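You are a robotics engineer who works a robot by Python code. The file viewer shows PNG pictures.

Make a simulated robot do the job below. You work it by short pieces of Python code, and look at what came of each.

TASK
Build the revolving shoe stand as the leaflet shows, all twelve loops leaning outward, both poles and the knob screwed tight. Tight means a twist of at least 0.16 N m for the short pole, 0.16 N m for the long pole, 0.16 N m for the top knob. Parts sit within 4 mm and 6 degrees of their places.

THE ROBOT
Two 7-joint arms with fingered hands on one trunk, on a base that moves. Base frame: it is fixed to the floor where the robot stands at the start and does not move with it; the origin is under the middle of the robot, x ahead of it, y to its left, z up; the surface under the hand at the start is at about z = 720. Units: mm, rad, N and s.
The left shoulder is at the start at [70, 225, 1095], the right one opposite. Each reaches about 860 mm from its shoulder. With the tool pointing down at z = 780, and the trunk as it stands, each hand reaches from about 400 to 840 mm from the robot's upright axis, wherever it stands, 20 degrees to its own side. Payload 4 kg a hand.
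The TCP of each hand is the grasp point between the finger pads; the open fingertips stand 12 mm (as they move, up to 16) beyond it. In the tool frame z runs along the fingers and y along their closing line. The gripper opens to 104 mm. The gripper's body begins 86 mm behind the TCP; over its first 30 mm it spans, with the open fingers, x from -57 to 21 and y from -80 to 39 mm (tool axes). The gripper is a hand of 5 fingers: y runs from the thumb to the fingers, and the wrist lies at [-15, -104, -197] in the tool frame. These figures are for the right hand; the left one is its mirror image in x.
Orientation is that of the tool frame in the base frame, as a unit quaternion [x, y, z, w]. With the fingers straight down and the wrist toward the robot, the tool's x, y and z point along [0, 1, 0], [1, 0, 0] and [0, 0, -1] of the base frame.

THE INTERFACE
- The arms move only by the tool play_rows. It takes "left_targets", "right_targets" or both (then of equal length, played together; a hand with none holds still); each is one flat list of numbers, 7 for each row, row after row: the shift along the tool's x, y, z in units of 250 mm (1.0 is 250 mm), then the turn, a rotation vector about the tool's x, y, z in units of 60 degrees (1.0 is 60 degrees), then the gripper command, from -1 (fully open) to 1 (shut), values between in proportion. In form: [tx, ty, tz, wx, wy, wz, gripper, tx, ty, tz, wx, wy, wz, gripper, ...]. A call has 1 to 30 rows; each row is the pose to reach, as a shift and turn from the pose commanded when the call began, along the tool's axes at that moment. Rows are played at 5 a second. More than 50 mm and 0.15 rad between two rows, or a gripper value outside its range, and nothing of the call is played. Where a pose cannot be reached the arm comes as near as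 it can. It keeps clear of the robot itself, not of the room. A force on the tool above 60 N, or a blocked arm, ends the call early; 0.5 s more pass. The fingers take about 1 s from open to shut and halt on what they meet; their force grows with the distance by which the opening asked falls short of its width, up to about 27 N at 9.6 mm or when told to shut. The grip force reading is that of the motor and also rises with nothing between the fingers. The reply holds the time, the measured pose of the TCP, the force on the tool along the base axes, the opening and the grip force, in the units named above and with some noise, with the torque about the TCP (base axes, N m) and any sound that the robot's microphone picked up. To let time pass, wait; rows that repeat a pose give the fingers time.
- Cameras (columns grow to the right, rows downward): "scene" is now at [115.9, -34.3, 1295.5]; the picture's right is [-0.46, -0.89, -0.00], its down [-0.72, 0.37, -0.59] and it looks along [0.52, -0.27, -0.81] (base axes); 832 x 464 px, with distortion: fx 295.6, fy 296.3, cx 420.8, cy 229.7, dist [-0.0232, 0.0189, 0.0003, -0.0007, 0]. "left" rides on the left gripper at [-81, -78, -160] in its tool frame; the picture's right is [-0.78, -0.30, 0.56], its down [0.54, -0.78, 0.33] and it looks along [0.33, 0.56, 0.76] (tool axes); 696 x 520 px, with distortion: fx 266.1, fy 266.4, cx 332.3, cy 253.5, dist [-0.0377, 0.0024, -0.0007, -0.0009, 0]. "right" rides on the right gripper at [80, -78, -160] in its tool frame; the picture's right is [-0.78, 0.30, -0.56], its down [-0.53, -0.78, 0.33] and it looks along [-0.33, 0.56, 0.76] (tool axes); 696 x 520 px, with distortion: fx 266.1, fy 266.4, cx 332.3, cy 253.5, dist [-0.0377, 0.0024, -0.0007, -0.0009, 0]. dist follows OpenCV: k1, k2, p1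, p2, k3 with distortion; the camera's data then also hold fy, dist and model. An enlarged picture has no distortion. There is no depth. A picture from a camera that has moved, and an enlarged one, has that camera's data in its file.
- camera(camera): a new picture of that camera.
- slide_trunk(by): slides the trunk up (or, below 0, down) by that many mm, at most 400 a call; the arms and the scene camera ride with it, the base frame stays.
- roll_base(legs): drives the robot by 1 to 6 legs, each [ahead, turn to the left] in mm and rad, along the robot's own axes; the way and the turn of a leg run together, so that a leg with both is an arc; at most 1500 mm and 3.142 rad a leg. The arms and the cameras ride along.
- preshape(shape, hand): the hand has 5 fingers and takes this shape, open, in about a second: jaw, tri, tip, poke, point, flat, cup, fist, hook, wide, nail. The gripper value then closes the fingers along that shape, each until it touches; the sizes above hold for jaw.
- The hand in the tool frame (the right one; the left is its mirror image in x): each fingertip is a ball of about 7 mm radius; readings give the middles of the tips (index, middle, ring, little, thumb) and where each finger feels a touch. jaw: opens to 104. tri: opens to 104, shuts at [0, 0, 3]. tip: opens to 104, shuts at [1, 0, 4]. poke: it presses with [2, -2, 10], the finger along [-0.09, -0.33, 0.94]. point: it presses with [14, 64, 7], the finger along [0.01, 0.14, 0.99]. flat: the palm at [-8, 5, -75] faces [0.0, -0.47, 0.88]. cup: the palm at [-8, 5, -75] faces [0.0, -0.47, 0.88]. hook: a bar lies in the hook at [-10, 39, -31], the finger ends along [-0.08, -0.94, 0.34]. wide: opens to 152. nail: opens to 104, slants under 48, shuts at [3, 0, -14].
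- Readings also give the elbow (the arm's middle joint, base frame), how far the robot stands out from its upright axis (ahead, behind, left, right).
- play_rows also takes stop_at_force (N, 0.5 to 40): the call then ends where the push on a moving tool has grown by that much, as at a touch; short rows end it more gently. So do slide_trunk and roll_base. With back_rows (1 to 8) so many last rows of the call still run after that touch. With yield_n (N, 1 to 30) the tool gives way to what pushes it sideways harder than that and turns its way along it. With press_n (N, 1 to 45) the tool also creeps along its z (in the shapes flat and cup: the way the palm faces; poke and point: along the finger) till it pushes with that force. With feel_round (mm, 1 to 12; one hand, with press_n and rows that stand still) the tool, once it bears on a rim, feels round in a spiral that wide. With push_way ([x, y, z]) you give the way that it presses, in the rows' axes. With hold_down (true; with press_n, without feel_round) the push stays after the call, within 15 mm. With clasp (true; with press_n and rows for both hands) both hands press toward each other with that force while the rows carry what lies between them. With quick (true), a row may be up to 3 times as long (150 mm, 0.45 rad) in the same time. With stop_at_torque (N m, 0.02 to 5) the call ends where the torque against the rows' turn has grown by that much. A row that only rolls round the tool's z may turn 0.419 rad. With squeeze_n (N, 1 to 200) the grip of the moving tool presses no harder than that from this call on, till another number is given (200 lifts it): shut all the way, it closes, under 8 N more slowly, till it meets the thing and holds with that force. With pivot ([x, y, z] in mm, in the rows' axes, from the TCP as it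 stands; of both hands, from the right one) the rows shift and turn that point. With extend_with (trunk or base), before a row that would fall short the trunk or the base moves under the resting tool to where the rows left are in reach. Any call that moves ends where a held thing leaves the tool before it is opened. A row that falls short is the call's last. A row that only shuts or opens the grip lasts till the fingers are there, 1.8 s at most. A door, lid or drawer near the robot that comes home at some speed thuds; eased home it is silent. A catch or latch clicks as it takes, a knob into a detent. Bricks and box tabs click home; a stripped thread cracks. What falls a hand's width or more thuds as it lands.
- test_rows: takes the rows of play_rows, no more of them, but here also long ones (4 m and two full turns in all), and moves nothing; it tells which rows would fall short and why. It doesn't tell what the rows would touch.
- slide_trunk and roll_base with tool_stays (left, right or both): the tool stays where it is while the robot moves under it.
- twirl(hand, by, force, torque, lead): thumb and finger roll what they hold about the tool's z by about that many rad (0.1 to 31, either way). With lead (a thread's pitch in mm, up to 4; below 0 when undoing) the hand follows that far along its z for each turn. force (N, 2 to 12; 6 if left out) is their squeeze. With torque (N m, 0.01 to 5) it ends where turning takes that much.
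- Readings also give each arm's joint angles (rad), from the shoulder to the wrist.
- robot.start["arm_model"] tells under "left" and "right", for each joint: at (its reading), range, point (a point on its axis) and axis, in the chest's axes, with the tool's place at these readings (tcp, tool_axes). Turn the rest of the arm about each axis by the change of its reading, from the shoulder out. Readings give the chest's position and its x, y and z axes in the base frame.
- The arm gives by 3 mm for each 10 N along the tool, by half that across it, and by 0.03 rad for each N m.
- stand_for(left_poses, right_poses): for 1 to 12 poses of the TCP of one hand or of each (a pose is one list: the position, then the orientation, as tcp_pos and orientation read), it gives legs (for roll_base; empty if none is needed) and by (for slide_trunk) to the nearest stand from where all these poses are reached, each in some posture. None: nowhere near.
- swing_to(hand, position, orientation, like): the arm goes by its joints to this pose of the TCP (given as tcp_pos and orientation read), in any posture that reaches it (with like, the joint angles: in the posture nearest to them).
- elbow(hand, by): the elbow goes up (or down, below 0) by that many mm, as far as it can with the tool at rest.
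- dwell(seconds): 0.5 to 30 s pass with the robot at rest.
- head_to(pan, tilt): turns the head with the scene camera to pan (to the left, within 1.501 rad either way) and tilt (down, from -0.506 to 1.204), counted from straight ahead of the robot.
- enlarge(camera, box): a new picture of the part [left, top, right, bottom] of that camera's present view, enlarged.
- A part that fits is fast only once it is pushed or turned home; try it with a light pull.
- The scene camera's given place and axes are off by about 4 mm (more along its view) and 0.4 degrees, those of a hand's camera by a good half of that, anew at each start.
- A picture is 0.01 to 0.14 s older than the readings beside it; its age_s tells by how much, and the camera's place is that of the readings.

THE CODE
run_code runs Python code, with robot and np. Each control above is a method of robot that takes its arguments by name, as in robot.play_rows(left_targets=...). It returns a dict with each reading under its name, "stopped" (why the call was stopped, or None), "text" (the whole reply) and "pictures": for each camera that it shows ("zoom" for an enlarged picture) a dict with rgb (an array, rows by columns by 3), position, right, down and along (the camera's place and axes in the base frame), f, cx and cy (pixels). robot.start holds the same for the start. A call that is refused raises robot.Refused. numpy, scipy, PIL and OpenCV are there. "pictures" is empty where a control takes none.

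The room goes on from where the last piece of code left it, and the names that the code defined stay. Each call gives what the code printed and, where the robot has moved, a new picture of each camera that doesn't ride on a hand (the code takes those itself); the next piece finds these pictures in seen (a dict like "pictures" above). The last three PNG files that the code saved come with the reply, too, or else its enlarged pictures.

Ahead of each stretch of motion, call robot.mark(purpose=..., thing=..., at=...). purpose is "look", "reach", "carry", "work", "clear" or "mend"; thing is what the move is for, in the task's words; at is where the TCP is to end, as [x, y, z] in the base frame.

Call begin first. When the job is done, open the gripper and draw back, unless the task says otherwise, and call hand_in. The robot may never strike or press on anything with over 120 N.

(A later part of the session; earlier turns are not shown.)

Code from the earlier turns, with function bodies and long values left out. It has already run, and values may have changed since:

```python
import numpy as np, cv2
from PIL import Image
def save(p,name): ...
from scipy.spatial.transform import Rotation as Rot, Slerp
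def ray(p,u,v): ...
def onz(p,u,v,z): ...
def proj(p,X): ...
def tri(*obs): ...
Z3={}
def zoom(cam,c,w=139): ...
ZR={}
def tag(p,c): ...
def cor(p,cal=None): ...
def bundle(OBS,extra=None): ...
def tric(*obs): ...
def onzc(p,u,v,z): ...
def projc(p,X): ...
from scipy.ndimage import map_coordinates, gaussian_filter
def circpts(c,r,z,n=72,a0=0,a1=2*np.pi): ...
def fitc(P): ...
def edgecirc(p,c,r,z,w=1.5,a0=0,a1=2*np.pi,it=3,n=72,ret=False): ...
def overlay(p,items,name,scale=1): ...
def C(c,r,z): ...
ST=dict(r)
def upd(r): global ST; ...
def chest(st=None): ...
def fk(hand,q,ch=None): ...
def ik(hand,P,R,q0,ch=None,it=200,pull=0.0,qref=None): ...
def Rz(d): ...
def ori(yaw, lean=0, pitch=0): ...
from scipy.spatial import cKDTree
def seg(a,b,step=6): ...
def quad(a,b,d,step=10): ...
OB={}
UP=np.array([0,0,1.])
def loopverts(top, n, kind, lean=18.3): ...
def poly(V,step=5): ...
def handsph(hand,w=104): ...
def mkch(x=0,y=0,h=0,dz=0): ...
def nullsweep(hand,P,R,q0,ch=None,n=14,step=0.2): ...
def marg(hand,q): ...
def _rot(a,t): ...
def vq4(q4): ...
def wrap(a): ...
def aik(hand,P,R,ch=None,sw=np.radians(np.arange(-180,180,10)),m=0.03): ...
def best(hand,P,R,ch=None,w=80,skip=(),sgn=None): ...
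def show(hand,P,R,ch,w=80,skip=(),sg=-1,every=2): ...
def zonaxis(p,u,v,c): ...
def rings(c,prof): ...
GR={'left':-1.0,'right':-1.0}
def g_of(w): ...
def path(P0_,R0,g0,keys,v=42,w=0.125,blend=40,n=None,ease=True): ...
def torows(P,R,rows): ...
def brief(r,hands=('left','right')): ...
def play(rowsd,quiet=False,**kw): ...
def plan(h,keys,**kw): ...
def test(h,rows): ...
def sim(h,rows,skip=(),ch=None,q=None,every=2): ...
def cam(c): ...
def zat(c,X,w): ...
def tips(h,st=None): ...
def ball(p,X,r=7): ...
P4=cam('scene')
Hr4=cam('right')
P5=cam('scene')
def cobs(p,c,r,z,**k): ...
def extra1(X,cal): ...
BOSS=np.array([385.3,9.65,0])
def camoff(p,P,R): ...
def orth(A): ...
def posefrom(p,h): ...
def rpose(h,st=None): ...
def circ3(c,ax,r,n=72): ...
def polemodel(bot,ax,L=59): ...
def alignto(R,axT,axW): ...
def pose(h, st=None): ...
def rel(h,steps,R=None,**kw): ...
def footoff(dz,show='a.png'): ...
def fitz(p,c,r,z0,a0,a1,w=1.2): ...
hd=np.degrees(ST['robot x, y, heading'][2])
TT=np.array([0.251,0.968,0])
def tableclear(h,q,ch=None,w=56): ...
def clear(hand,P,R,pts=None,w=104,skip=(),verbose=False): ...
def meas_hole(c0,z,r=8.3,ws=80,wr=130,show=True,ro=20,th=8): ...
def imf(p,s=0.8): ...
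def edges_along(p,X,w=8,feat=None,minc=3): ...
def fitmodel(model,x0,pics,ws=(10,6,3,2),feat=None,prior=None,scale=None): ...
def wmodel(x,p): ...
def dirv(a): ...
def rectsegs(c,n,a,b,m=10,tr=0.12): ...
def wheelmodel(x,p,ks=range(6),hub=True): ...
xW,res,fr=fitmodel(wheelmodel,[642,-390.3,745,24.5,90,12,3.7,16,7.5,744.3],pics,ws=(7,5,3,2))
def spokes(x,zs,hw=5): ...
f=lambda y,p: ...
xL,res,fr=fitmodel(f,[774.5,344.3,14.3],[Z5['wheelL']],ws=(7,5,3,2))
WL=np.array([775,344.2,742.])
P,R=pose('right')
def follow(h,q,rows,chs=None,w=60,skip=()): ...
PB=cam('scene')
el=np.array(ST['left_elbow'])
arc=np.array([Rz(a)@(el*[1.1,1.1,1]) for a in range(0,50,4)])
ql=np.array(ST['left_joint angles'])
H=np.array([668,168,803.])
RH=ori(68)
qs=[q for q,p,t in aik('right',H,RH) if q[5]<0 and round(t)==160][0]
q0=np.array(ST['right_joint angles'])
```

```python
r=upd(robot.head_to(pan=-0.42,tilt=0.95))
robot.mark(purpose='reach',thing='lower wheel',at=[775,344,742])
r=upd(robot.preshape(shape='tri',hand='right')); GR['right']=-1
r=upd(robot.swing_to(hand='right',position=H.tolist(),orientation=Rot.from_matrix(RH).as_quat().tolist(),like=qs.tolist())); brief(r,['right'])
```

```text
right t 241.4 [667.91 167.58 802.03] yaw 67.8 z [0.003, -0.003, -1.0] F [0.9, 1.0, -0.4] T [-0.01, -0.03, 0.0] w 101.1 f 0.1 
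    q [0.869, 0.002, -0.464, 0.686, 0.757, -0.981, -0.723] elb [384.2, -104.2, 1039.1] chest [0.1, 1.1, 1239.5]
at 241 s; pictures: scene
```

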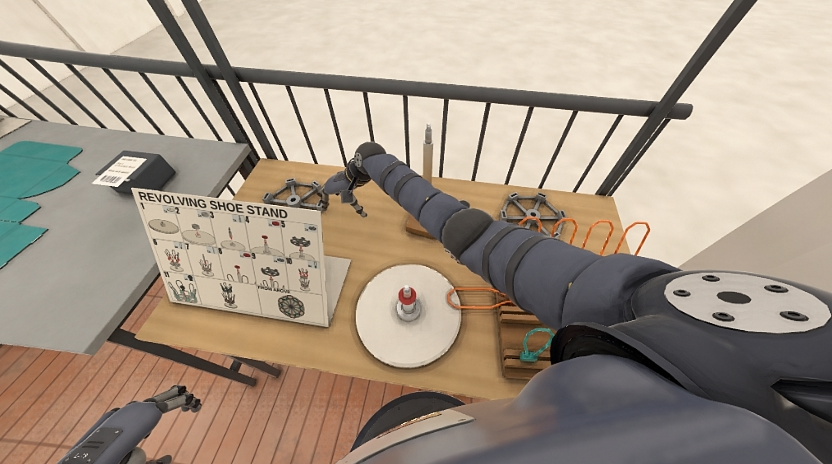

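```python
r=upd(robot.roll_base(legs=[[0,float(np.radians(46))]],tool_stays='right')); brief(r,['right']); print(r['robot x, y, heading'],r['stands out'])
p_,r_,pts,_=fk('right',ST['right_joint angles']); print(clear('right',p_,r_,pts,100))
cp,cR=chest()
for dzz in(-55,-75):
  for yaw in(58,66):
    q,w2,m2,p2=follow('right',np.array(ST['right_joint angles']),[(p_,r_,0)]*4,[(cp+[0,0,dzz*(i+1)/4],cR) for i in range(4)])
    q,w3,m3,pts=follow('right',q,path(p_,r_,0,[((750,280,805),ori(yaw),0,60),(WL+[0,0,45],None,0,20),(WL,None,0)]),(cp+[0,0,dzz],cR))
    print(dzz,yaw,w2,w3,m3,q,pts[3].round(),clear('right',WL,ori(yaw),pts,60))
```

```text
right t 248.7 [666.64 170.18 803.49] yaw 68.4 z [-0.001, 0.002, -1.0] F [-0.6, 0.7, 0.3] T [0.0, -0.02, -0.02] w 101.1 f 0.2 
    q [-0.175, 0.724, 0.367, 1.55, 0.99, -1.026, -0.422] elb [423.9, -155.0, 994.8] chest [-0.1, 0.7, 1239.3]
[0.7, -0.4, 1.118] [521.0, 270.0, 623.0, 599.0]
[(35, 'strut', 'cam'), (37, 'leaflet', 'cam'), (85, 'O1', 'upper')]
-55 58 (35, 'strut', 'cam', 0) (14, 'strut', 'fore', 8) 0.56 [ 0.75  0.6  -0.07  0.59  0.76 -0.84 -0.47] [487.  67. 999.] [(14, 'strut', 'fore'), (15, 'leaflet', 'fore'), (115, 'stud', 'upper')]
-55 66 (35, 'strut', 'cam', 0) (15, 'leaflet', 'fore', 8) 0.42 [ 0.83  0.6  -0.09  0.45  0.9  -0.85 -0.74] [ 494.   78. 1016.] [(15, 'leaflet', 'fore'), (15, 'strut', 'fore'), (134, 'stud', 'upper')]
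-75 58 (35, 'strut', 'cam', 0) (20, 'strut', 'fore', 8) 0.65 [ 0.73  0.63 -0.1   0.69  0.76 -0.89 -0.4 ] [490.  57. 978.] [(20, 'strut', 'fore'), (24, 'leaflet', 'fore'), (97, 'stud', 'upper')]
-75 66 (35, 'strut', 'cam', 0) (21, 'strut', 'fore', 8) 0.54 [ 0.8   0.63 -0.11  0.57  0.89 -0.91 -0.65] [496.  66. 992.] [(21, 'strut', 'fore'), (22, 'leaflet', 'fore'), (112, 'stud', 'upper')]
at 249 s; pictures: scene
```

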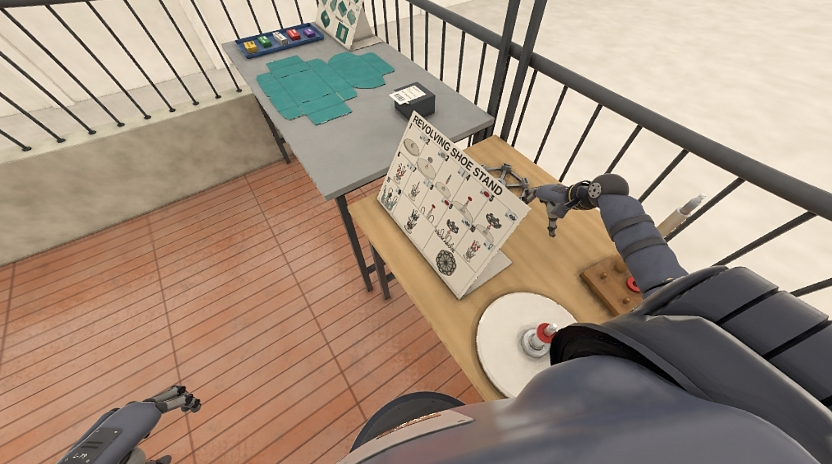

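```python
r=upd(robot.slide_trunk(by=-88,tool_stays='right')); brief(r,['right'])
P,R=pose('right'); RWL=ori(64)
rows=path(P,R,-1,[((750,270,808),ori(65),g_of(75),60),(WL+[0,0,38],RWL,g_of(66))],v=30)
q=sim('right',rows+path(*rows[-1],[(WL,None,None)]),every=1); t=test('right',rows)
```

```text
right t 250.6 [666.97 169.85 803.41] yaw 68.4 z [-0.002, 0.002, -1.0] F [0.1, 0.3, -0.1] T [0.01, 0.03, -0.01] w 101.1 f 0.0 
    q [-0.19, 0.826, 0.466, 1.717, 1.031, -1.201, -0.286] elb [446.8, -166.4, 937.7] chest [0.2, 0.2, 1152.1]
0 [673. 177. 804.] e0 [-0.16  0.83  0.44  1.69  1.03 -1.2  -0.28] [ 452. -158.  937.] [(35, 'leaflet', 'cam'), (35, 'strut', 'cam')]
1 [685. 191. 804.] e0 [-0.08  0.85  0.38  1.63  1.02 -1.19 -0.28] [ 462. -143.  940.] [(34, 'leaflet', 'cam'), (34, 'strut', 'cam')]
2 [702. 212. 805.] e0 [ 0.05  0.87  0.28  1.53  1.   -1.18 -0.28] [ 475. -120.  944.] [(42, 'strut', 'cam'), (43, 'leaflet', 'cam')]
3 [720. 234. 806.] e0 [ 0.18  0.87  0.19  1.43  0.98 -1.17 -0.29] [486. -95. 948.] [(53, 'leaflet', 'cam'), (53, 'strut', 'cam')]
4 [737. 255. 806.] e0 [ 0.31  0.85  0.11  1.31  0.96 -1.16 -0.31] [495. -67. 953.] [(63, 'leaflet', 'cam'), (63, 'strut', 'cam')]
5 [750. 278. 803.] e0 [ 0.44  0.82  0.03  1.19  0.93 -1.14 -0.34] [500. -38. 957.] [(69, 'leaflet', 'cam'), (69, 'strut', 'cam')]
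6 [761. 302. 796.] e0 [ 0.55  0.78 -0.03  1.06  0.89 -1.11 -0.38] [502.  -9. 962.] [(70, 'strut', 'fore'), (73, 'leaflet', 'fore')]
7 [768. 323. 788.] e0 [ 0.65  0.73 -0.07  0.94  0.86 -1.08 -0.41] [503.  18. 968.] [(53, 'strut', 'fore'), (56, 'leaflet', 'fore')]
8 [773. 337. 783.] e0 [ 0.72  0.7  -0.1   0.84  0.84 -1.05 -0.45] [503.  37. 975.] [(41, 'strut', 'fore'), (43, 'leaflet', 'fore')]
9 [775. 344. 780.] e0 [ 0.76  0.68 -0.11  0.79  0.84 -1.03 -0.47] [503.  47. 979.] [(35, 'strut', 'fore'), (36, 'leaflet', 'fore')]
10 [775. 344. 742.] e0 [ 0.77  0.65 -0.11  0.66  0.85 -0.94 -0.55] [497.  57. 975.] [(24, 'strut', 'fore'), (29, 'leaflet', 'fore')]
every row is in reach
right fingertips at the last pose, as now bent (base frame): [[792.0, 399.0, 776.0], [809.0, 394.0, 776.0], [795.0, 328.0, 835.0], [804.0, 322.0, 842.0], [749.0, 291.0, 779.0]]
at 251 s; pictures: scene
```

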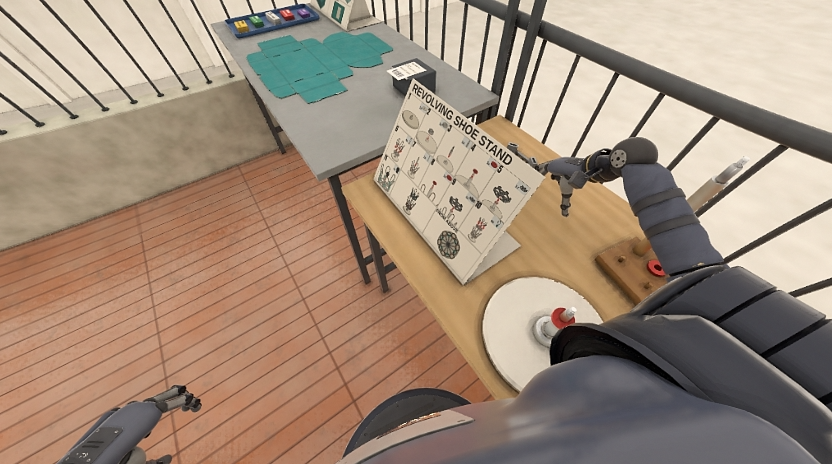

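```python
r=play({'right':rows})
P,R=pose('right'); pr=zat('right',[775,344,745],380)
f=lambda y,p:wheelmodel(np.r_[y[:2],xW[2],y[2],xW[4:]],p)
xl2,res,fr=fitmodel(f,xL,[pr],ws=(8,5,3,2)); print(xl2,res,fr,posefrom(cam('right'),'right')[0],P)
overlay(pr,f(xl2,None)+[ball(pr,t) for t in tips('right')[[0,1,4]]],'a.png')
q,e,er,pts=ik('right',WL,RWL,ST['right_joint angles']); print(clear('right',WL,RWL,pts,60))
```

```text
! right joints allow a turn about the tool's z of: [1.571, -0.349]
right t 252.9 [774.38 345.67 779.2 ] yaw 64.0 z [-0.005, 0.003, -1.0] F [0.7, -1.3, -0.2] T [0.02, 0.0, 0.01] w 68.5 f 0.1 
    q [0.761, 0.677, -0.101, 0.777, 0.829, -1.031, -0.469] elb [502.2, 47.9, 981.7] chest [0.3, 0.2, 1152.1]
    right joints allow a turn about the tool's z of [1.571, -0.349]
[775.92 342.5   14.32] 0.4451981023249876 0.9081081081081082 [773.53 344.43 779.63] [774.38 345.67 779.2 ]
[(24, 'strut', 'fore'), (28, 'leaflet', 'fore'), (96, 'stud', 'upper')]
at 253 s; pictures: scene, a.png
```

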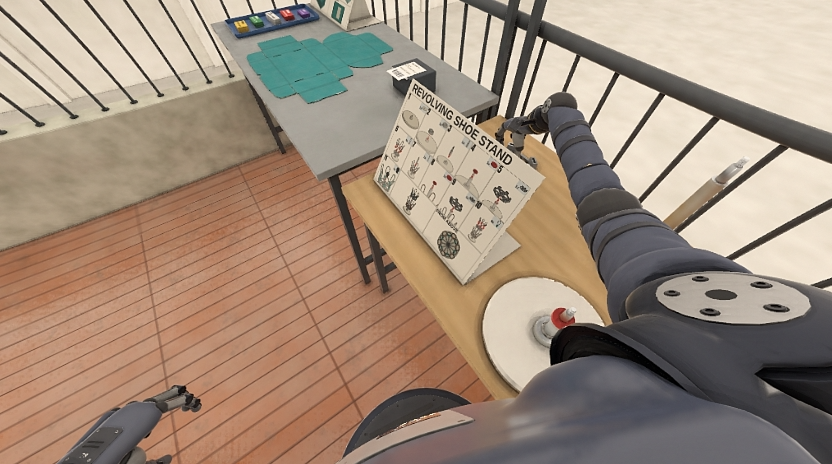

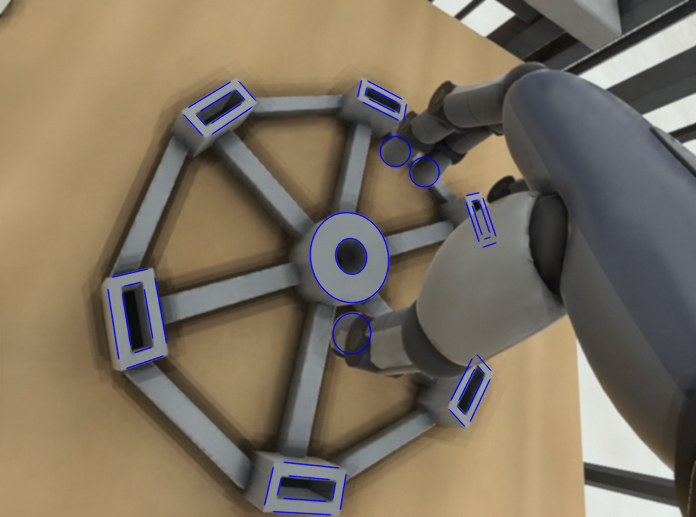

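```python
d=np.array([2.2,-1.9,0])
r=rel('right',[(d*0.3+[0,0,-5],g_of(64)),(d*0.7+[0,0,-15],g_of(60)),(d+[0,0,-26],g_of(58)),(d+[0,0,-33],g_of(56)),(d+[0,0,-36.5],g_of(54)),(d+[0,0,-36.5],g_of(50)),(d+[0,0,-36.5],1),(d+[0,0,-36.5],1)]); print(r['right_fingertips'])
P,R=pose('right'); pr=zat('right',[775,344,745],380)
xl3,res,fr=fitmodel(f,xl2,[pr],ws=(8,5,3,2)); print(xl3,res,fr,posefrom(cam('right'),'right')[0],P)
overlay(pr,f(xl3,None),'a.png')
```

```text
! right joints allow a turn about the tool's z of: [1.571, -0.175]
right t 256.2 [776.91 343.8  741.76] yaw 64.0 z [-0.004, 0.0, -1.0] F [0.1, 0.2, -0.7] T [0.03, 0.0, 0.0] w 31.4 f 18.2 
    q [0.78, 0.642, -0.096, 0.634, 0.85, -0.935, -0.571] elb [496.7, 58.1, 978.5] chest [0.4, 0.2, 1152.1]
    right_mean force [0.07, -0.01, 0.07]
    right_touch [[8.5, 17.0, 4.3], [-6.8, 15.2, 4.1], None, None, [1.6, -22.1, 3.3]]
    right joints allow a turn about the tool's z of [1.571, -0.175]
[[9.7, 20.8, 3.8], [-7.3, 19.3, 3.8], [-24.7, -7.3, -58.9], [-36.5, -8.6, -65.1], [0.4, -26.3, 2.9]]
[774.62 343.59  14.14] 0.30146896116764493 0.8792079207920792 [776.73 343.57 742.22] [776.91 343.8  741.76]
at 256 s; pictures: scene, a.png
```

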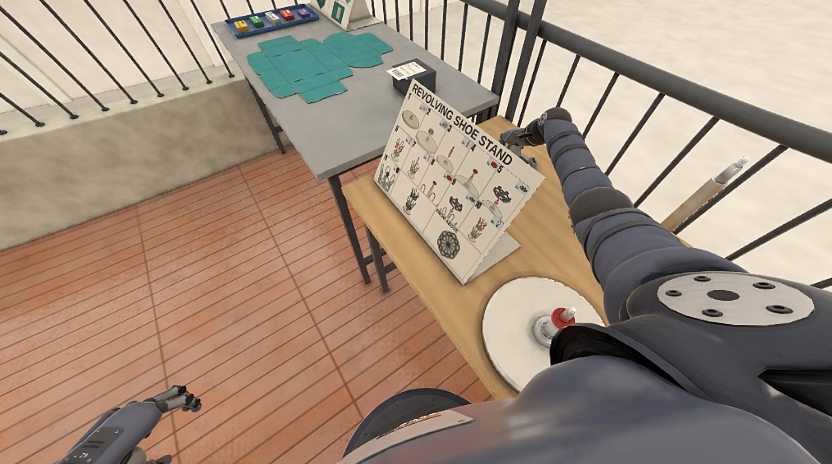

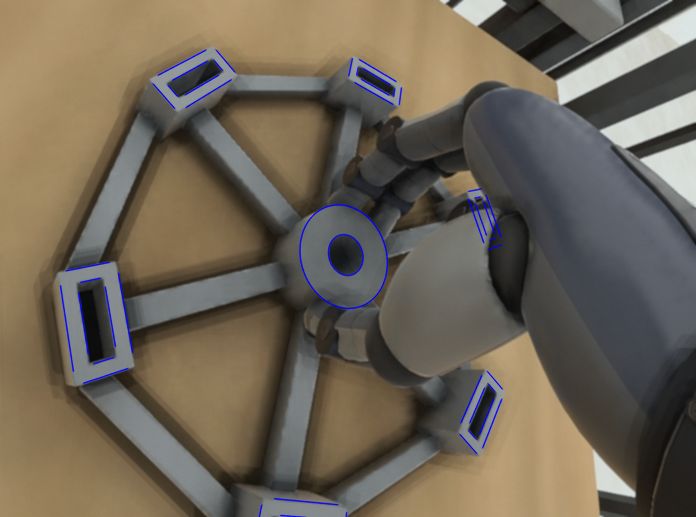

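```python
robot.mark(purpose='carry',thing='lower wheel',at=[385,10,848])
r=rel('right',[((0,0,z),1) for z in(2,6,12,18,22)]); print(r['right_fingertips'])
def wheel3(y,p,ks=range(6)):
    # y: hub top centre xyz, azimuth, tilt x, tilt y
    Rm=Rot.from_rotvec([-y[5],y[4],0]).as_matrix()
    return [X@Rm.T+y[:3] for X in wheelmodel(np.r_[0,0,xW[2]-xW[9],y[3],xW[4:9],0],p,ks)]
P,R=pose('right'); pr=zat('right',P,380); Pc,Rc=posefrom(cam('right'),'right')
y,res,fr=fitmodel(wheel3,[P[0]-2,P[1],P[2]+2,14.1,0,0],[pr],ws=(10,6,3,2),scale=[1,1,1,1,.01,.01]); print(y[:4],y[4:].round(4).tolist(),res,fr,Rc.T@(y[:3]-Pc))
overlay(pr,wheel3(y,None),'a.png')
```

```text
! right joints allow a turn about the tool's z of: [1.571, -0.349]
right t 257.6 [778.   342.68 765.18] yaw 63.9 z [-0.002, 0.0, -1.0] F [-0.7, -0.7, -0.3] T [-0.01, -0.01, 0.04] w 26.7 f 27.4 
    q [0.768, 0.668, -0.096, 0.721, 0.838, -0.997, -0.513] elb [501.2, 52.6, 981.0] chest [0.5, 0.2, 1152.1]
    right_touch [[7.5, 17.2, 4.4], [-6.6, 15.1, 5.0], None, None, [1.4, -22.0, 2.9]]
    right joints allow a turn about the tool's z of [1.571, -0.349]
[[9.7, 20.8, 3.8], [-7.3, 19.3, 3.8], [-25.6, -3.9, -65.5], [-36.4, -5.1, -69.3], [0.4, -25.9, 4.1]]
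[775.21 343.14 767.53  14.17] [-0.0134, 0.0073] 0.2507127129738498 0.939453125 [ 2.53 -0.83 -2.38]
at 258 s; pictures: scene, a.png
```

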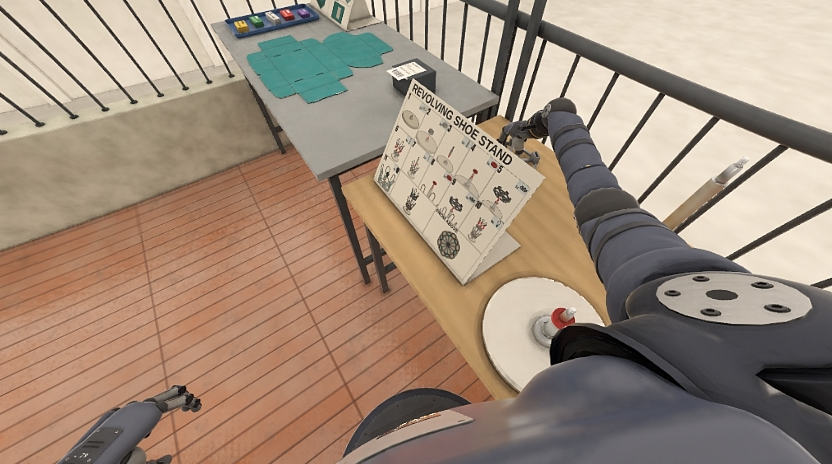

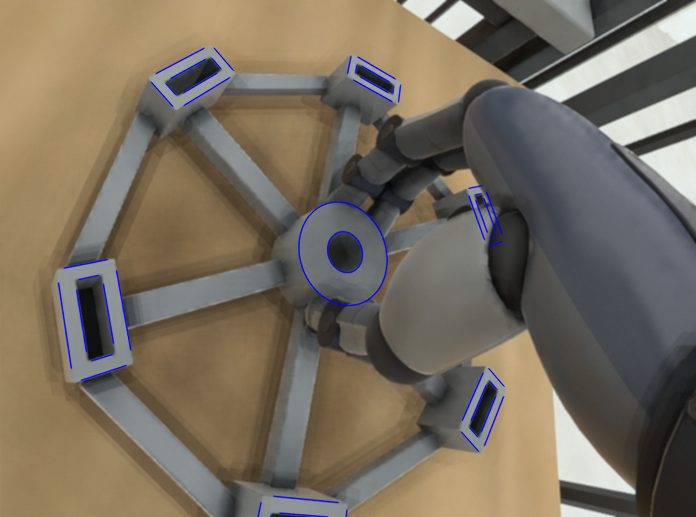

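```python
cp,cR=chest(); P,R=pose('right'); q0=np.array(ST['right_joint angles'])
def wclear(P,r=101): 
    X=np.vstack([circpts(P,r,P[2]-22,40),circpts(P,r,P[2]+4,40)])
    return sorted((round(cKDTree(v).query(X)[0].min()-(12 if 'pole' in k else 3)),k) for k,v in OB.items())[:2]
for H2 in(np.array([620,110,905.]),np.array([560,60,905.])):
    Pu=P+[0,0,140]; ch2=(cp+[0,0,140],cR)
    rows=path(Pu,R,1,[((700,230,905),None,1,60),(H2,ori(66),1)],v=32)
    q,w,m,pts=follow('right',q0,rows,ch2); print(H2,w,m,q,pts[3].round(),min(wclear(p)[0] for p,_,_ in rows))
    chs=[mkch(h=64-64*(i+1)/32,dz=198) for i in range(32)]
    qq=q
    for i in range(0,32,8):
        qq,w,m,pts=follow('right',qq,[(H2,ori(66),1)]*8,chs[i:i+8]); print('   ',w,m,qq,pts[3].round())
    rows=path(H2,ori(66),1,[(BOSS+[0,0,905],ori(75),1,15),(BOSS+[0,0,895],ori(75),1)],v=32)
    q,w,m,pts=follow('right',qq,rows,chs[-1],skip=('stud',)); print('  ',w,m,q,pts[3].round(),sorted(wclear(p)[0] for p,_,_ in rows)[:3])
```

```text
[620. 110. 905.] (71, 'leaflet', 'cam', 7) 0.62 [-0.54  0.74  0.6   1.89  1.03 -1.05 -0.25] [ 395. -231. 1081.] (4, 'strut')
    (93, 'strut', 'finger', 0) 0.63 [ 0.02  0.79  0.02  1.77  0.93 -1.11 -0.2 ] [ 405. -237. 1061.]
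    (93, 'strut', 'finger', 0) 0.76 [ 0.45  0.53 -0.35  1.56  0.82 -1.2  -0.3 ] [ 384. -215. 1041.]
    (93, 'strut', 'finger', 0) 0.61 [ 0.7   0.21 -0.57  1.26  0.78 -1.19 -0.43] [ 359. -192. 1055.]
    (93, 'strut', 'finger', 0) 0.25 [ 0.89 -0.15 -0.7   0.83  0.8  -1.09 -0.62] [ 331. -162. 1100.]
   (41, 'strut', 'finger', 3) 0.28 [ 0.31  0.34 -0.76  1.98  0.74 -1.34 -0.39] [ 182. -321.  996.] [(-2, 'strut'), (-1, 'strut'), (1, 'strut')]
[560.  60. 905.] (66, 'strut', 'finger', 11) 0.38 [-0.77  0.58  0.73  2.1   1.03 -1.03 -0.28] [ 330. -278. 1090.] (-1, 'strut')
    (69, 'strut', 'finger', 0) 0.42 [-0.31  0.78  0.22  2.02  0.91 -1.1  -0.16] [ 353. -293. 1065.]
    (63, 'O5', 'upper', 7) 0.51 [ 0.2   0.63 -0.24  1.85  0.83 -1.22 -0.22] [ 341. -277. 1032.]
    (63, 'O5', 'upper', 0) 0.68 [ 0.5   0.35 -0.52  1.62  0.77 -1.26 -0.34] [ 316. -252. 1025.]
    (69, 'strut', 'finger', 0) 0.45 [ 0.68  0.05 -0.71  1.31  0.76 -1.23 -0.48] [ 289. -228. 1045.]
   (61, 'strut', 'finger', 1) 0.47 [ 0.31  0.33 -0.76  1.98  0.74 -1.35 -0.39] [ 181. -320.  996.] [(7, 'strut'), (9, 'strut'), (13, 'stud')]
at 258 s; pictures: none, as the robot has not moved
```

```python
H2=np.array([622,58,905.])
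rows=path(Pu,R,1,[((725,215,905),None,1,60),(H2,ori(66),1)],v=32)
q,w,m,pts=follow('right',q0,rows,ch2); print(H2,w,m,q,pts[3].round(),sorted(wclear(p)[0] for p,_,_ in rows)[:3])
qq=q
for i in range(0,32,8):
    qq,w,m,pts=follow('right',qq,[(H2,ori(66),1)]*8,chs[i:i+8]); print('   ',w,m,qq,pts[3].round())
rows2=path(H2,ori(66),1,[((520,0,905),None,1,50),(BOSS+[0,0,905],ori(75),1,15),(BOSS+[0,0,897],ori(75),1)],v=32)
q,w,m,pts=follow('right',qq,rows2,chs[-1],skip=('stud',)); print('  ',w,m,q,pts[3].round(),sorted(wclear(p)[0] for p,_,_ in rows2)[:5])
r=upd(robot.slide_trunk(by=140)); brief(r,['right'])
P,R=pose('right')
rows=path(P,R,1,[((725,215,905),None,1,60),(H2,ori(66),1)],v=32)
r=play({'right':rows})
```

```text
[622.  58. 905.] (68, 'longpole', 'body', 12) 0.49 [-0.66  0.68  0.75  1.89  1.13 -1.06 -0.4 ] [ 367. -256. 1086.] [(33, 'strut'), (33, 'strut'), (36, 'strut')]
    (68, 'longpole', 'body', 0) 0.55 [-0.16  0.83  0.18  1.81  1.03 -1.08 -0.29] [ 388. -275. 1073.]
    (68, 'longpole', 'body', 0) 0.72 [ 0.35  0.63 -0.26  1.62  0.91 -1.19 -0.36] [ 373. -256. 1046.]
    (68, 'longpole', 'body', 0) 0.72 [ 0.64  0.32 -0.52  1.35  0.84 -1.22 -0.48] [ 351. -231. 1050.]
    (68, 'longpole', 'body', 0) 0.37 [ 0.84 -0.03 -0.67  0.96  0.84 -1.15 -0.65] [ 326. -201. 1085.]
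   (72, 'longpole', 'body', 0) 0.39 [ 0.32  0.33 -0.76  1.98  0.74 -1.35 -0.39] [ 182. -320.  997.] [(13, 'stud'), (29, 'stud'), (31, 'stud'), (35, 'strut'), (36, 'strut')]
right t 260.0 [778.37 342.46 905.11] yaw 64.0 z [-0.005, -0.001, -1.0] F [0.1, -0.2, -1.0] T [0.01, -0.02, -0.02] w 26.4 f 27.7 
    q [0.768, 0.67, -0.094, 0.728, 0.838, -1.004, -0.51] elb [497.6, 52.6, 1117.3] chest [0.9, 0.6, 1289.3]
    right_touch [[8.0, 17.0, 4.8], [-6.7, 15.0, 5.2], None, None, [0.8, -22.5, 2.8]]
  ! right joints allow a turn about the tool's z of: [4.712, -2.967]
right t 263.2 [621.52  60.17 903.43] yaw 65.7 z [0.004, 0.002, -1.0] F [-0.1, -0.3, -0.9] T [0.0, 0.06, 0.02] w 25.7 f 27.4 
    q [-0.637, 0.658, 0.756, 1.899, 1.117, -1.079, -0.398] elb [364.7, -252.2, 1076.8] chest [0.8, 0.3, 1289.3]
    right_touch [[8.2, 17.4, 3.7], [-5.9, 13.6, 5.0], None, None, [1.9, -22.3, 2.9]]
    right joints allow a turn about the tool's z of [4.712, -2.967]
at 263 s; pictures: scene
```

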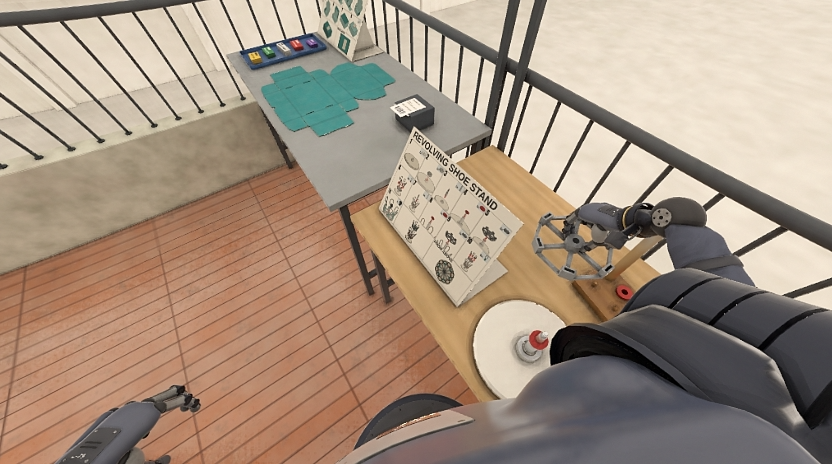

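```python
r=upd(robot.roll_base(legs=[[0,-float(ST['robot x, y, heading'][2])]],tool_stays='right')); brief(r,['right']); print(r['robot x, y, heading'])
P,R=pose('right'); pr=zat('right',P,380); Pc,Rc=posefrom(cam('right'),'right')
y,res,fr=fitmodel(wheel3,[*(Pc+Rc@[2.5,-0.8,-2.4]),16,0,0],[pr],ws=(10,6,3,2),scale=[1,1,1,1,.01,.01]); print(y[:4],y[4:].round(4).tolist(),res,fr)
offH=Rc.T@(y[:3]-Pc); axH=Rc.T@np.array([y[4],y[5],1]); print(offH,axH.round(4).tolist())
Rp=alignto(ori(75),axH,UP); Pp=BOSS+[0.2,0,898]-Rp@offH
rows=path(P,R,1,[((520,0,906),None,1,50),(Pp+[0,0,10],Rp,1,12),(Pp,Rp,1)],v=32)
sim('right',rows,every=4,skip=('stud',))
if not r['stopped'] and res<0.6 and abs(y[4:]).max()<0.06: r=play({'right':rows+[rows[-1]]})
```

```text
right t 272.8 [622.04  65.73 903.18] yaw 66.6 z [0.003, 0.0, -1.0] F [0.3, 0.1, -1.8] T [-0.02, -0.03, -0.05] w 25.1 f 27.3 
    q [0.84, -0.035, -0.667, 0.974, 0.833, -1.155, -0.642] elb [327.9, -195.7, 1080.1] chest [0.8, 0.6, 1289.3]
    right_touch [[7.9, 17.0, 4.6], [-5.8, 13.2, 5.2], None, None, [1.5, -21.4, 2.4]]
[4.0, -0.5, 0.015]
[618.67  65.63 904.6   14.52] [-0.0016, 0.0081] 0.25939354035708323 0.9443339960238568
[ 3.4  -1.07 -1.83] [0.0016, 0.0072, -1.0]
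0 [614.  60. 903.] e0 [ 0.81 -0.01 -0.67  1.04  0.83 -1.17 -0.62] [ 323. -206. 1073.] [(76, 'longpole', 'body'), (112, 'strut', 'finger')]
4 [519.   8. 906.] e0 [ 0.55  0.22 -0.67  1.59  0.8  -1.31 -0.46] [ 258. -281. 1021.] [(92, 'T1', 'upper'), (92, 'T2', 'upper')]
8 [405.   9. 906.] e0 [ 0.35  0.33 -0.72  1.96  0.77 -1.37 -0.38] [ 197. -316.  997.] [(80, 'T2', 'upper'), (95, 'T1', 'fore')]
10 [389.  10. 896.] e0 [ 0.31  0.34 -0.74  1.99  0.75 -1.35 -0.39] [ 185. -320.  993.] [(82, 'T2', 'upper'), (95, 'T3', 'upper')]
  ! right joints allow a turn about the tool's z of: [1.571, -3.316]
right t 275.4 [390.53   9.68 895.54] yaw 75.1 z [0.001, 0.008, -1.0] F [0.6, 0.1, -2.1] T [0.02, -0.01, -0.02] w 25.1 f 27.5 
    q [0.363, 0.386, -0.806, 1.979, 0.782, -1.297, -0.344] elb [195.8, -334.9, 1006.1] chest [0.7, 0.3, 1289.0]
    right_touch [[7.9, 17.2, 3.6], [-6.6, 14.2, 4.8], None, None, [2.5, -22.5, 2.0]]
    right joints allow a turn about the tool's z of [1.571, -3.316]
at 275 s; pictures: scene, 426_zoom.png
```

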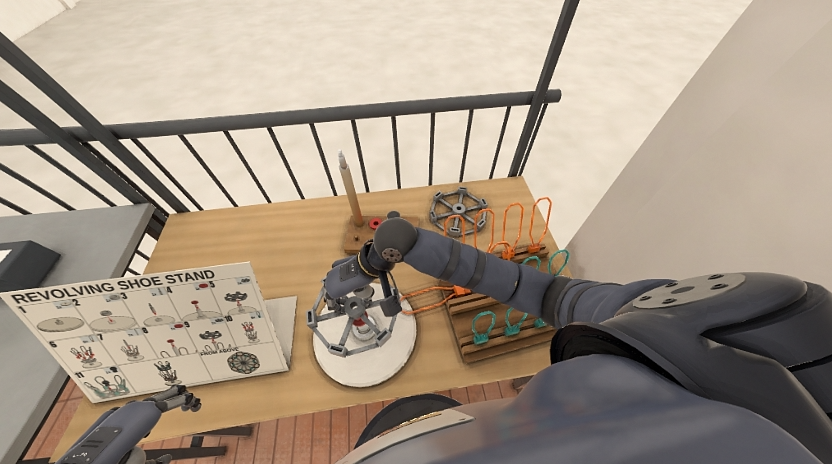

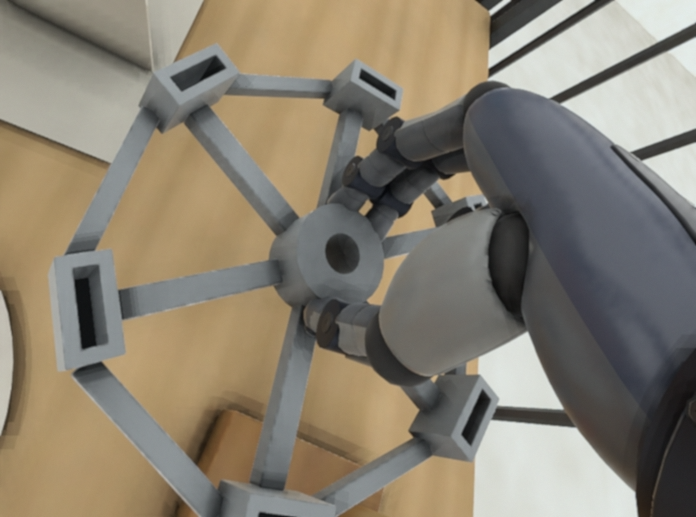

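```python
def wheel_vs_axis(zw,az,show=True,zwash=826):
    P,R=pose('right'); pr=zat('right',P-[0,0,10],380); pb=zat('scene',P-[0,0,20],200); out={}
    c=P+R@offH
    for nm,p in(('right',pr),('scene',pb)):
        y,res,fr=fitmodel(wheel3,[*c,az,0,0],[p],ws=(10,6,3,2),scale=[1,1,1,1,.01,.01],prior=lambda y:[(y[2]-c[2])*3]); out[nm]=y
        print(nm,y[:4],y[4:].round(4).tolist(),round(res,2),round(fr,2))
    if show:
        for nm,p,fn in(('right',pr,'a.png'),('scene',pb,'b.png')): overlay(p,wheel3(out[nm],None)+rings(BOSS,[(20,zwash),(20,zwash-8),(28,758.3)]),fn)
    return out,pr,pb
out,pr,pb=wheel_vs_axis(0,23)
pz=zat('scene',[385,10,840],90); save(pz,'c.png')
print(edgecirc(pz,BOSS[:2],20,826,w=1,a0=1.8,a1=4.6),edgecirc(pz,BOSS[:2],27.9,758.3,w=1,a0=1.8,a1=4.6),edgecirc(pr,BOSS[:2],20,826,w=1.5,a0=2.2,a1=4.6))
```

```text
right [387.21   8.73 897.56  22.98] [-0.0023, -0.0002] 0.25 0.95
scene [386.19   9.24 894.49  23.12] [-0.0019, -0.0015] 0.25 0.88
(array([385.73,   9.75,  20.04]), np.float64(0.08086080260921946), 70) (array([385.5 ,   9.25,  28.32]), np.float64(0.07645783644596449), 63) (array([384.44,   7.85,  18.83]), np.float64(0.12411730588313041), 66)
at 275 s; pictures: a.png, b.png, c.png
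```

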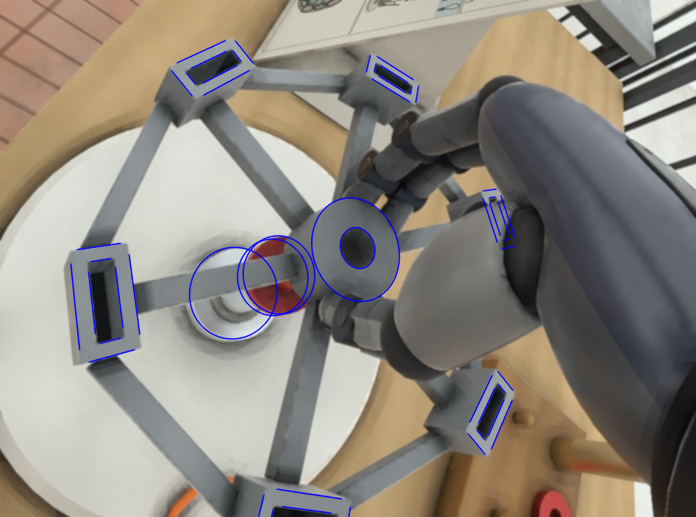

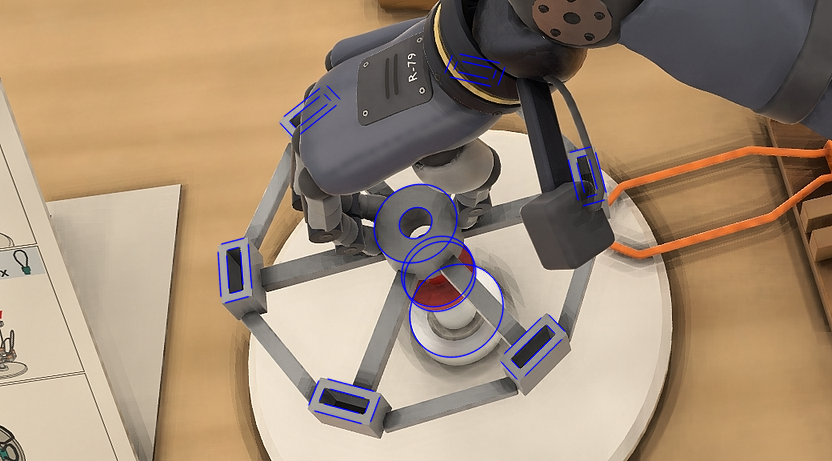

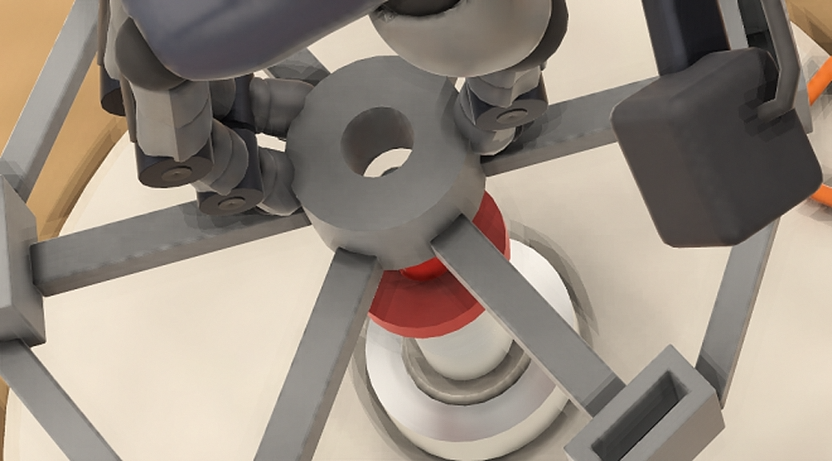

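```python
d=np.array([-0.3,0.4,0])
r=rel('right',[(d+[0,0,-z],1) for z in(2,6,11,15,18,21,25,30,35,40,44,47,50)],stop_at_force=4)
pz=zat('scene',[385,10,865],70); save(pz,'c.png')
```

```text
STOPPED: stopped in row 8 (right hand): the force on the tool changed by as much as was asked; the commanded pose now lies on the row's line, as far along as the tool got
  ! right joints allow a turn about the tool's z of: [1.571, -3.316]
  ! stopped in row 8 (right hand): the force on the tool changed by as much as was asked; the commanded pose now lies on the row's line, as far along as the tool got
right t 277.6 [388.94  10.94 875.83] yaw 75.0 z [0.003, 0.008, -1.0] F [1.4, -0.2, -1.6] T [-0.01, -0.07, -0.03] w 25.5 f 27.7 
    q [0.34, 0.387, -0.822, 1.943, 0.764, -1.246, -0.37] elb [189.5, -333.6, 1002.5] chest [0.8, 0.3, 1289.0]
    right_touch [[8.3, 16.8, 3.4], [-6.2, 14.2, 4.4], None, None, [1.2, -22.4, 3.0]]
    right joints allow a turn about the tool's z of [1.571, -3.316]
at 278 s; pictures: scene, c.png
```

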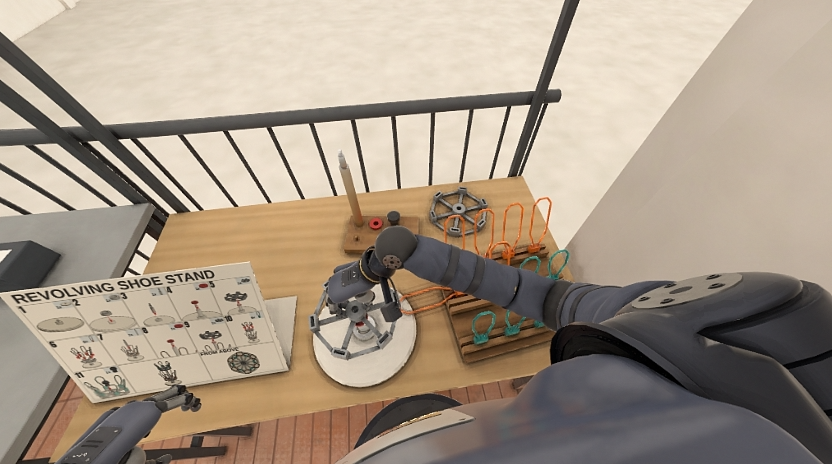

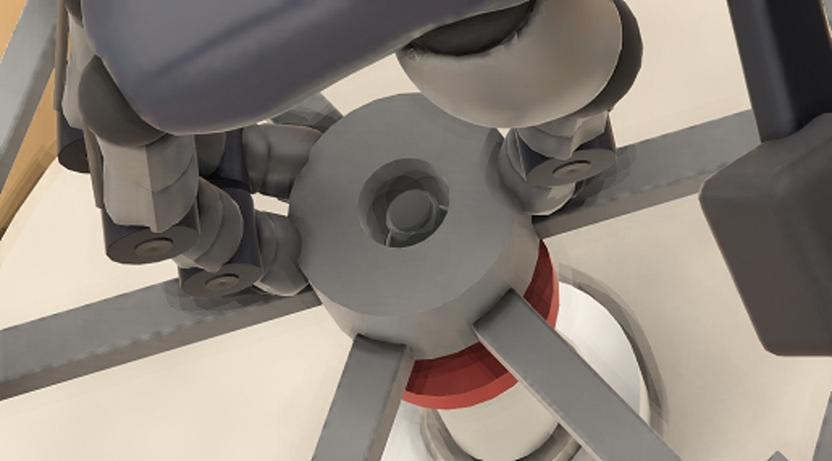

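```python
zh=868.7-15.7+24+0.4
h1=edgecirc(pz,onzc(pz,403,202,zh)[:2],8.35,zh,w=0.8); h2=edgecirc(pz,onzc(pz,403,202,zh)[:2],21,zh,w=0.8); s1=edgecirc(pz,onzc(pz,410,210,868.7)[:2],4.1,868.7,w=0.5); print(h1,h2,s1)
print(edgecirc(pz,BOSS[:2],20,826,w=0.8,a0=2.6,a1=4.4))
out,pr,pb=wheel_vs_axis(0,23,show=False)
overlay(pz,[C(h1[0],8.35,zh),C(s1[0],4.1,868.7),C(s1[0],8.35,zh)],'c.png')
```

```text
(array([384.5 ,  10.  ,   8.35]), np.float64(0.06142810084564587), 67) (array([384.47,   9.96,  21.03]), np.float64(0.150760847741374), 67) (array([386.24,   9.71,   4.08]), np.float64(0.09544557328483672), 65)
(array([385.6 ,   9.68,  19.89]), np.float64(0.07259239207490609), 68)
right [384.89   9.43 877.55  24.3 ] [-0.027, 0.0087] 0.27 0.94
scene [385.43  10.17 875.62  24.38] [-0.0274, 0.0072] 0.24 0.89
at 278 s; pictures: c.png
```

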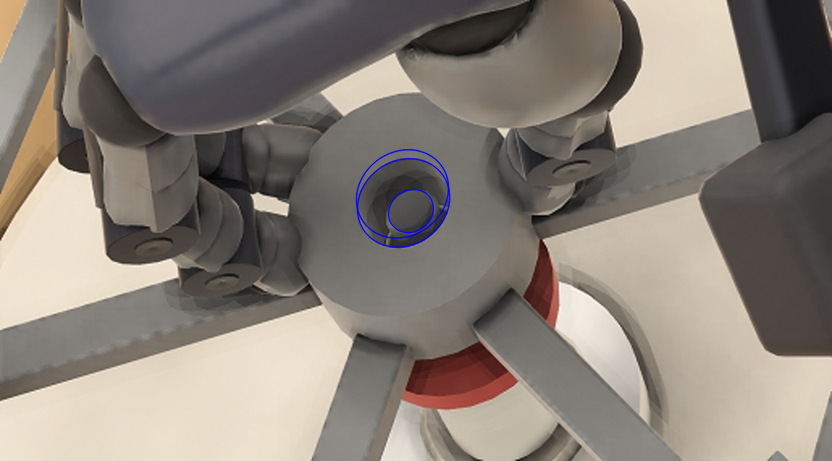

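```python
d=np.array([1.6,-0.3,0]); rv=np.array([0.005,0.02,0])
r=rel('right',[(d*0.6+[0,0,0.8],1,rv*0.6),(d+[0,0,0.5],1,rv)]+[(d+[0,0,-z],1,rv) for z in(1,3,6,10,15,20,24,27,29,31,33)],stop_at_force=5)
out,pr,pb=wheel_vs_axis(0,24)
pz=zat('scene',[385,10,850],70); save(pz,'c.png')
```

```text
STOPPED: stopped in row 12 (right hand): the force on the tool changed by as much as was asked; the commanded pose now lies on the row's line, as far along as the tool got
  ! right joints allow a turn about the tool's z of: [1.571, -3.142]
  ! stopped in row 12 (right hand): the force on the tool changed by as much as was asked; the commanded pose now lies on the row's line, as far along as the tool got
right t 280.5 [389.81   9.79 851.25] yaw 75.0 z [-0.022, 0.011, -1.0] F [1.2, 0.9, 0.8] T [0.04, -0.01, -0.04] w 25.4 f 27.0 
    q [0.325, 0.386, -0.831, 1.871, 0.784, -1.194, -0.414] elb [185.8, -331.5, 997.1] chest [0.5, 0.3, 1289.0]
    right_touch [[6.9, 17.2, 4.0], [-8.0, 13.4, 3.4], None, None, [2.9, -20.5, 2.6]]
    right joints allow a turn about the tool's z of [1.571, -3.142]
right [386.     8.99 853.02  22.7 ] [-0.0034, 0.0007] 0.52 0.78
scene [386.28   9.65 850.88  22.87] [-0.0066, -0.003] 0.48 0.75
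at 280 s; pictures: scene, a.png, b.png, c.png
```

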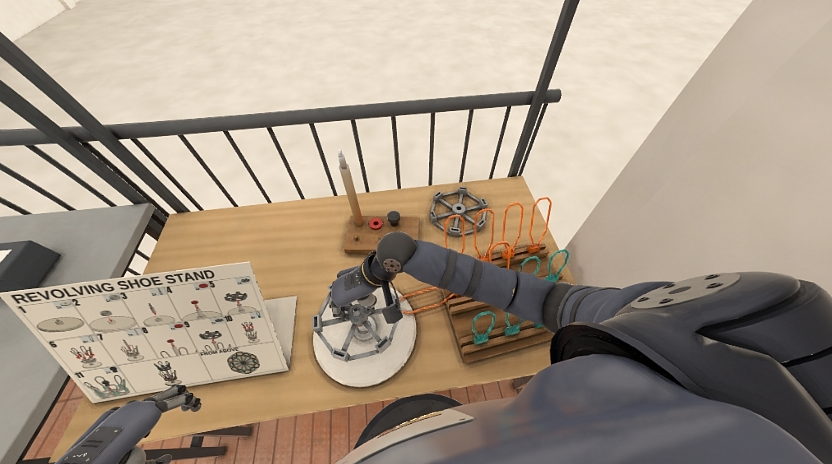

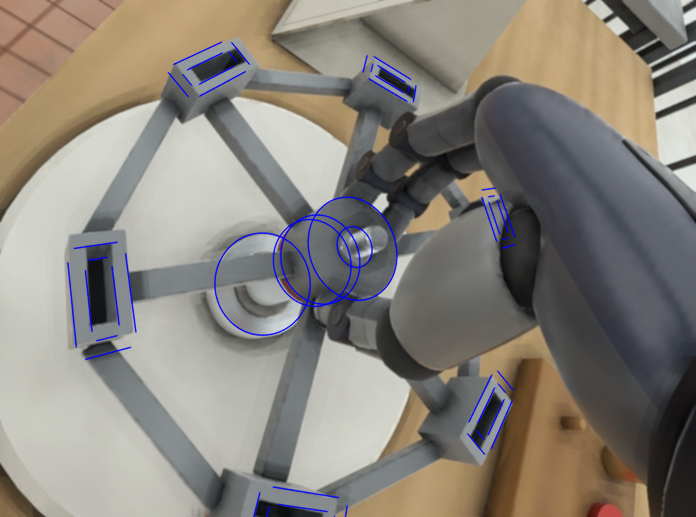

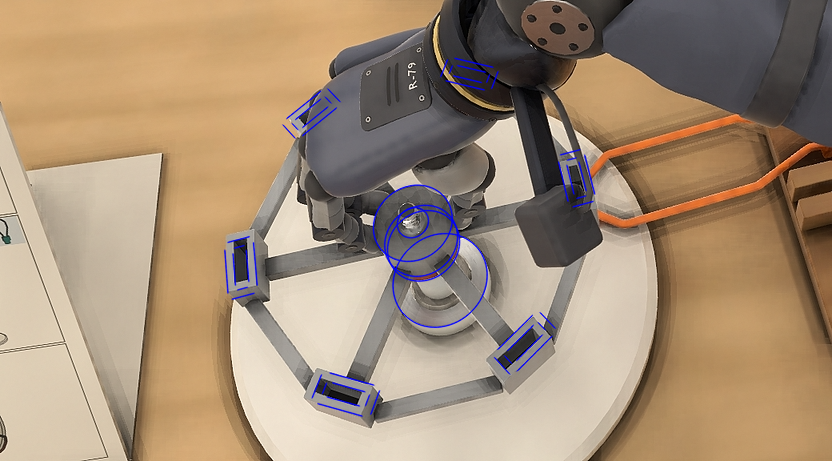

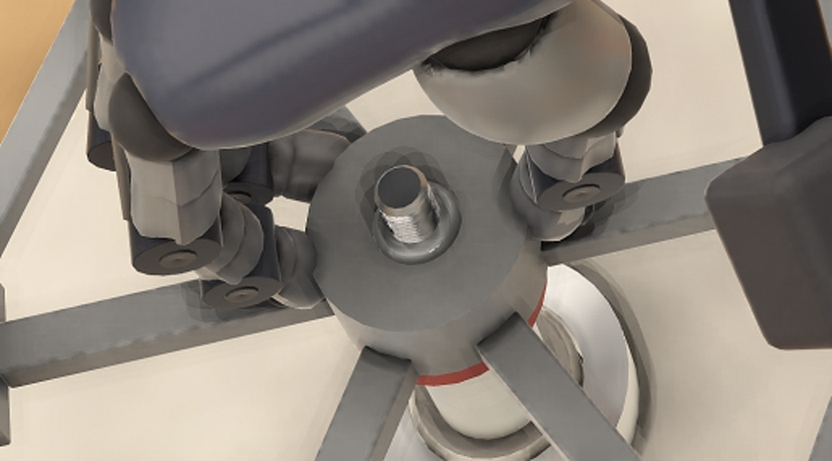

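```python
save(Hr4,'a.png'); P6=cam('scene')
for nm,p,pts_ in(('P6',P6,[(750,3),(572,246)]),('P5',P5,[(832,330),(706,362)]),('P4',P4,[(832,112),(640,263)])):
    q=cor(p); print(nm,q['position'],[np.degrees(np.arctan2(*ray(q,u,v)[1][[1,0]])).round(2) for u,v in pts_])
```

```text
P6 [ 114.58  -27.79 1491.97] [np.float64(-65.65), np.float64(-66.78)]
P5 [ 120.44   23.78 1448.03] [np.float64(-68.13), np.float64(-67.45)]
P4 [ 122.36  -15.47 1450.93] [np.float64(-66.84), np.float64(-65.66)]
at 280 s; pictures: a.png
```

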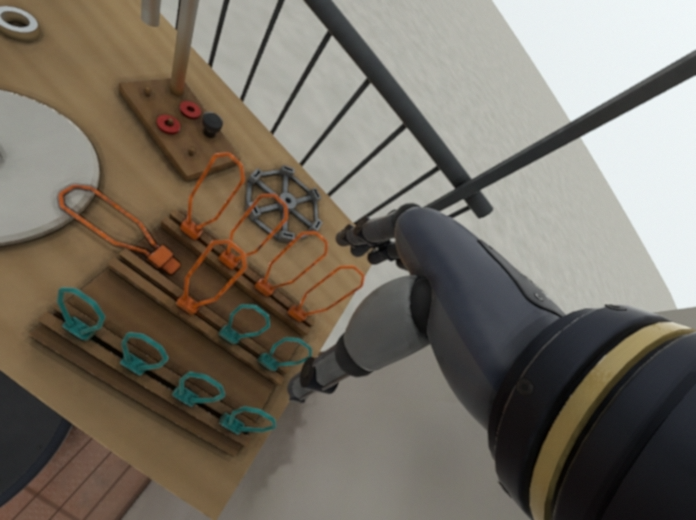

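```python
print(onzc(Hr4,122,519,0),onzc(Hr4,150,481,0), 'table corner',onzc(Hr4,216,518,720))
for u,v in[(122,519),(150,481)]: X=onzc(Hr4,u,v,0); print('t',X@TT)
# wire fit by colour mask
def mask(p,kind):
    hsv=cv2.cvtColor(p['rgb'],cv2.COLOR_RGB2HSV).astype(int); h,s,v=hsv[...,0],hsv[...,1],hsv[...,2]
    if kind=='O': return ((h>=3)&(h<=14)&(s>150)&(v>110)).astype(np.float32)
    return ((h>=75)&(h<=100)&(s>70)&(v>40)).astype(np.float32)
def mfeat(p,kind):
    k='_m'+kind
    if k not in p:
        im=p['rgb'].astype(float)+6; r_,g_,b_=im[...,0],im[...,1],im[...,2]
        f=np.clip(((r_-g_)/(r_+g_)-0.19)/0.10,0,1) if kind=='O' else np.clip(((g_-r_)/(r_+g_)-0.04)/0.16,0,1)
        p[k]=gaussian_filter(f,0.6)
    return p[k]
Image.fromarray((np.hstack([mfeat(Z3['rackO'],'O'),mfeat(Z3['rackT'],'T')])*255).astype(np.uint8)).save('a.png')
Image.fromarray((np.hstack([mfeat(ZR['o'],'O'),mfeat(ZR['t'],'T')])*255).astype(np.uint8)).save('b.png')
```

```text
[-172.29 -524.96    0.  ] [ -66.01 -547.55    0.  ] table corner [  83.79 -532.19  720.  ]
t -551.4093862761955
t -546.5998267084582
at 280 s; pictures: a.png, b.png
```

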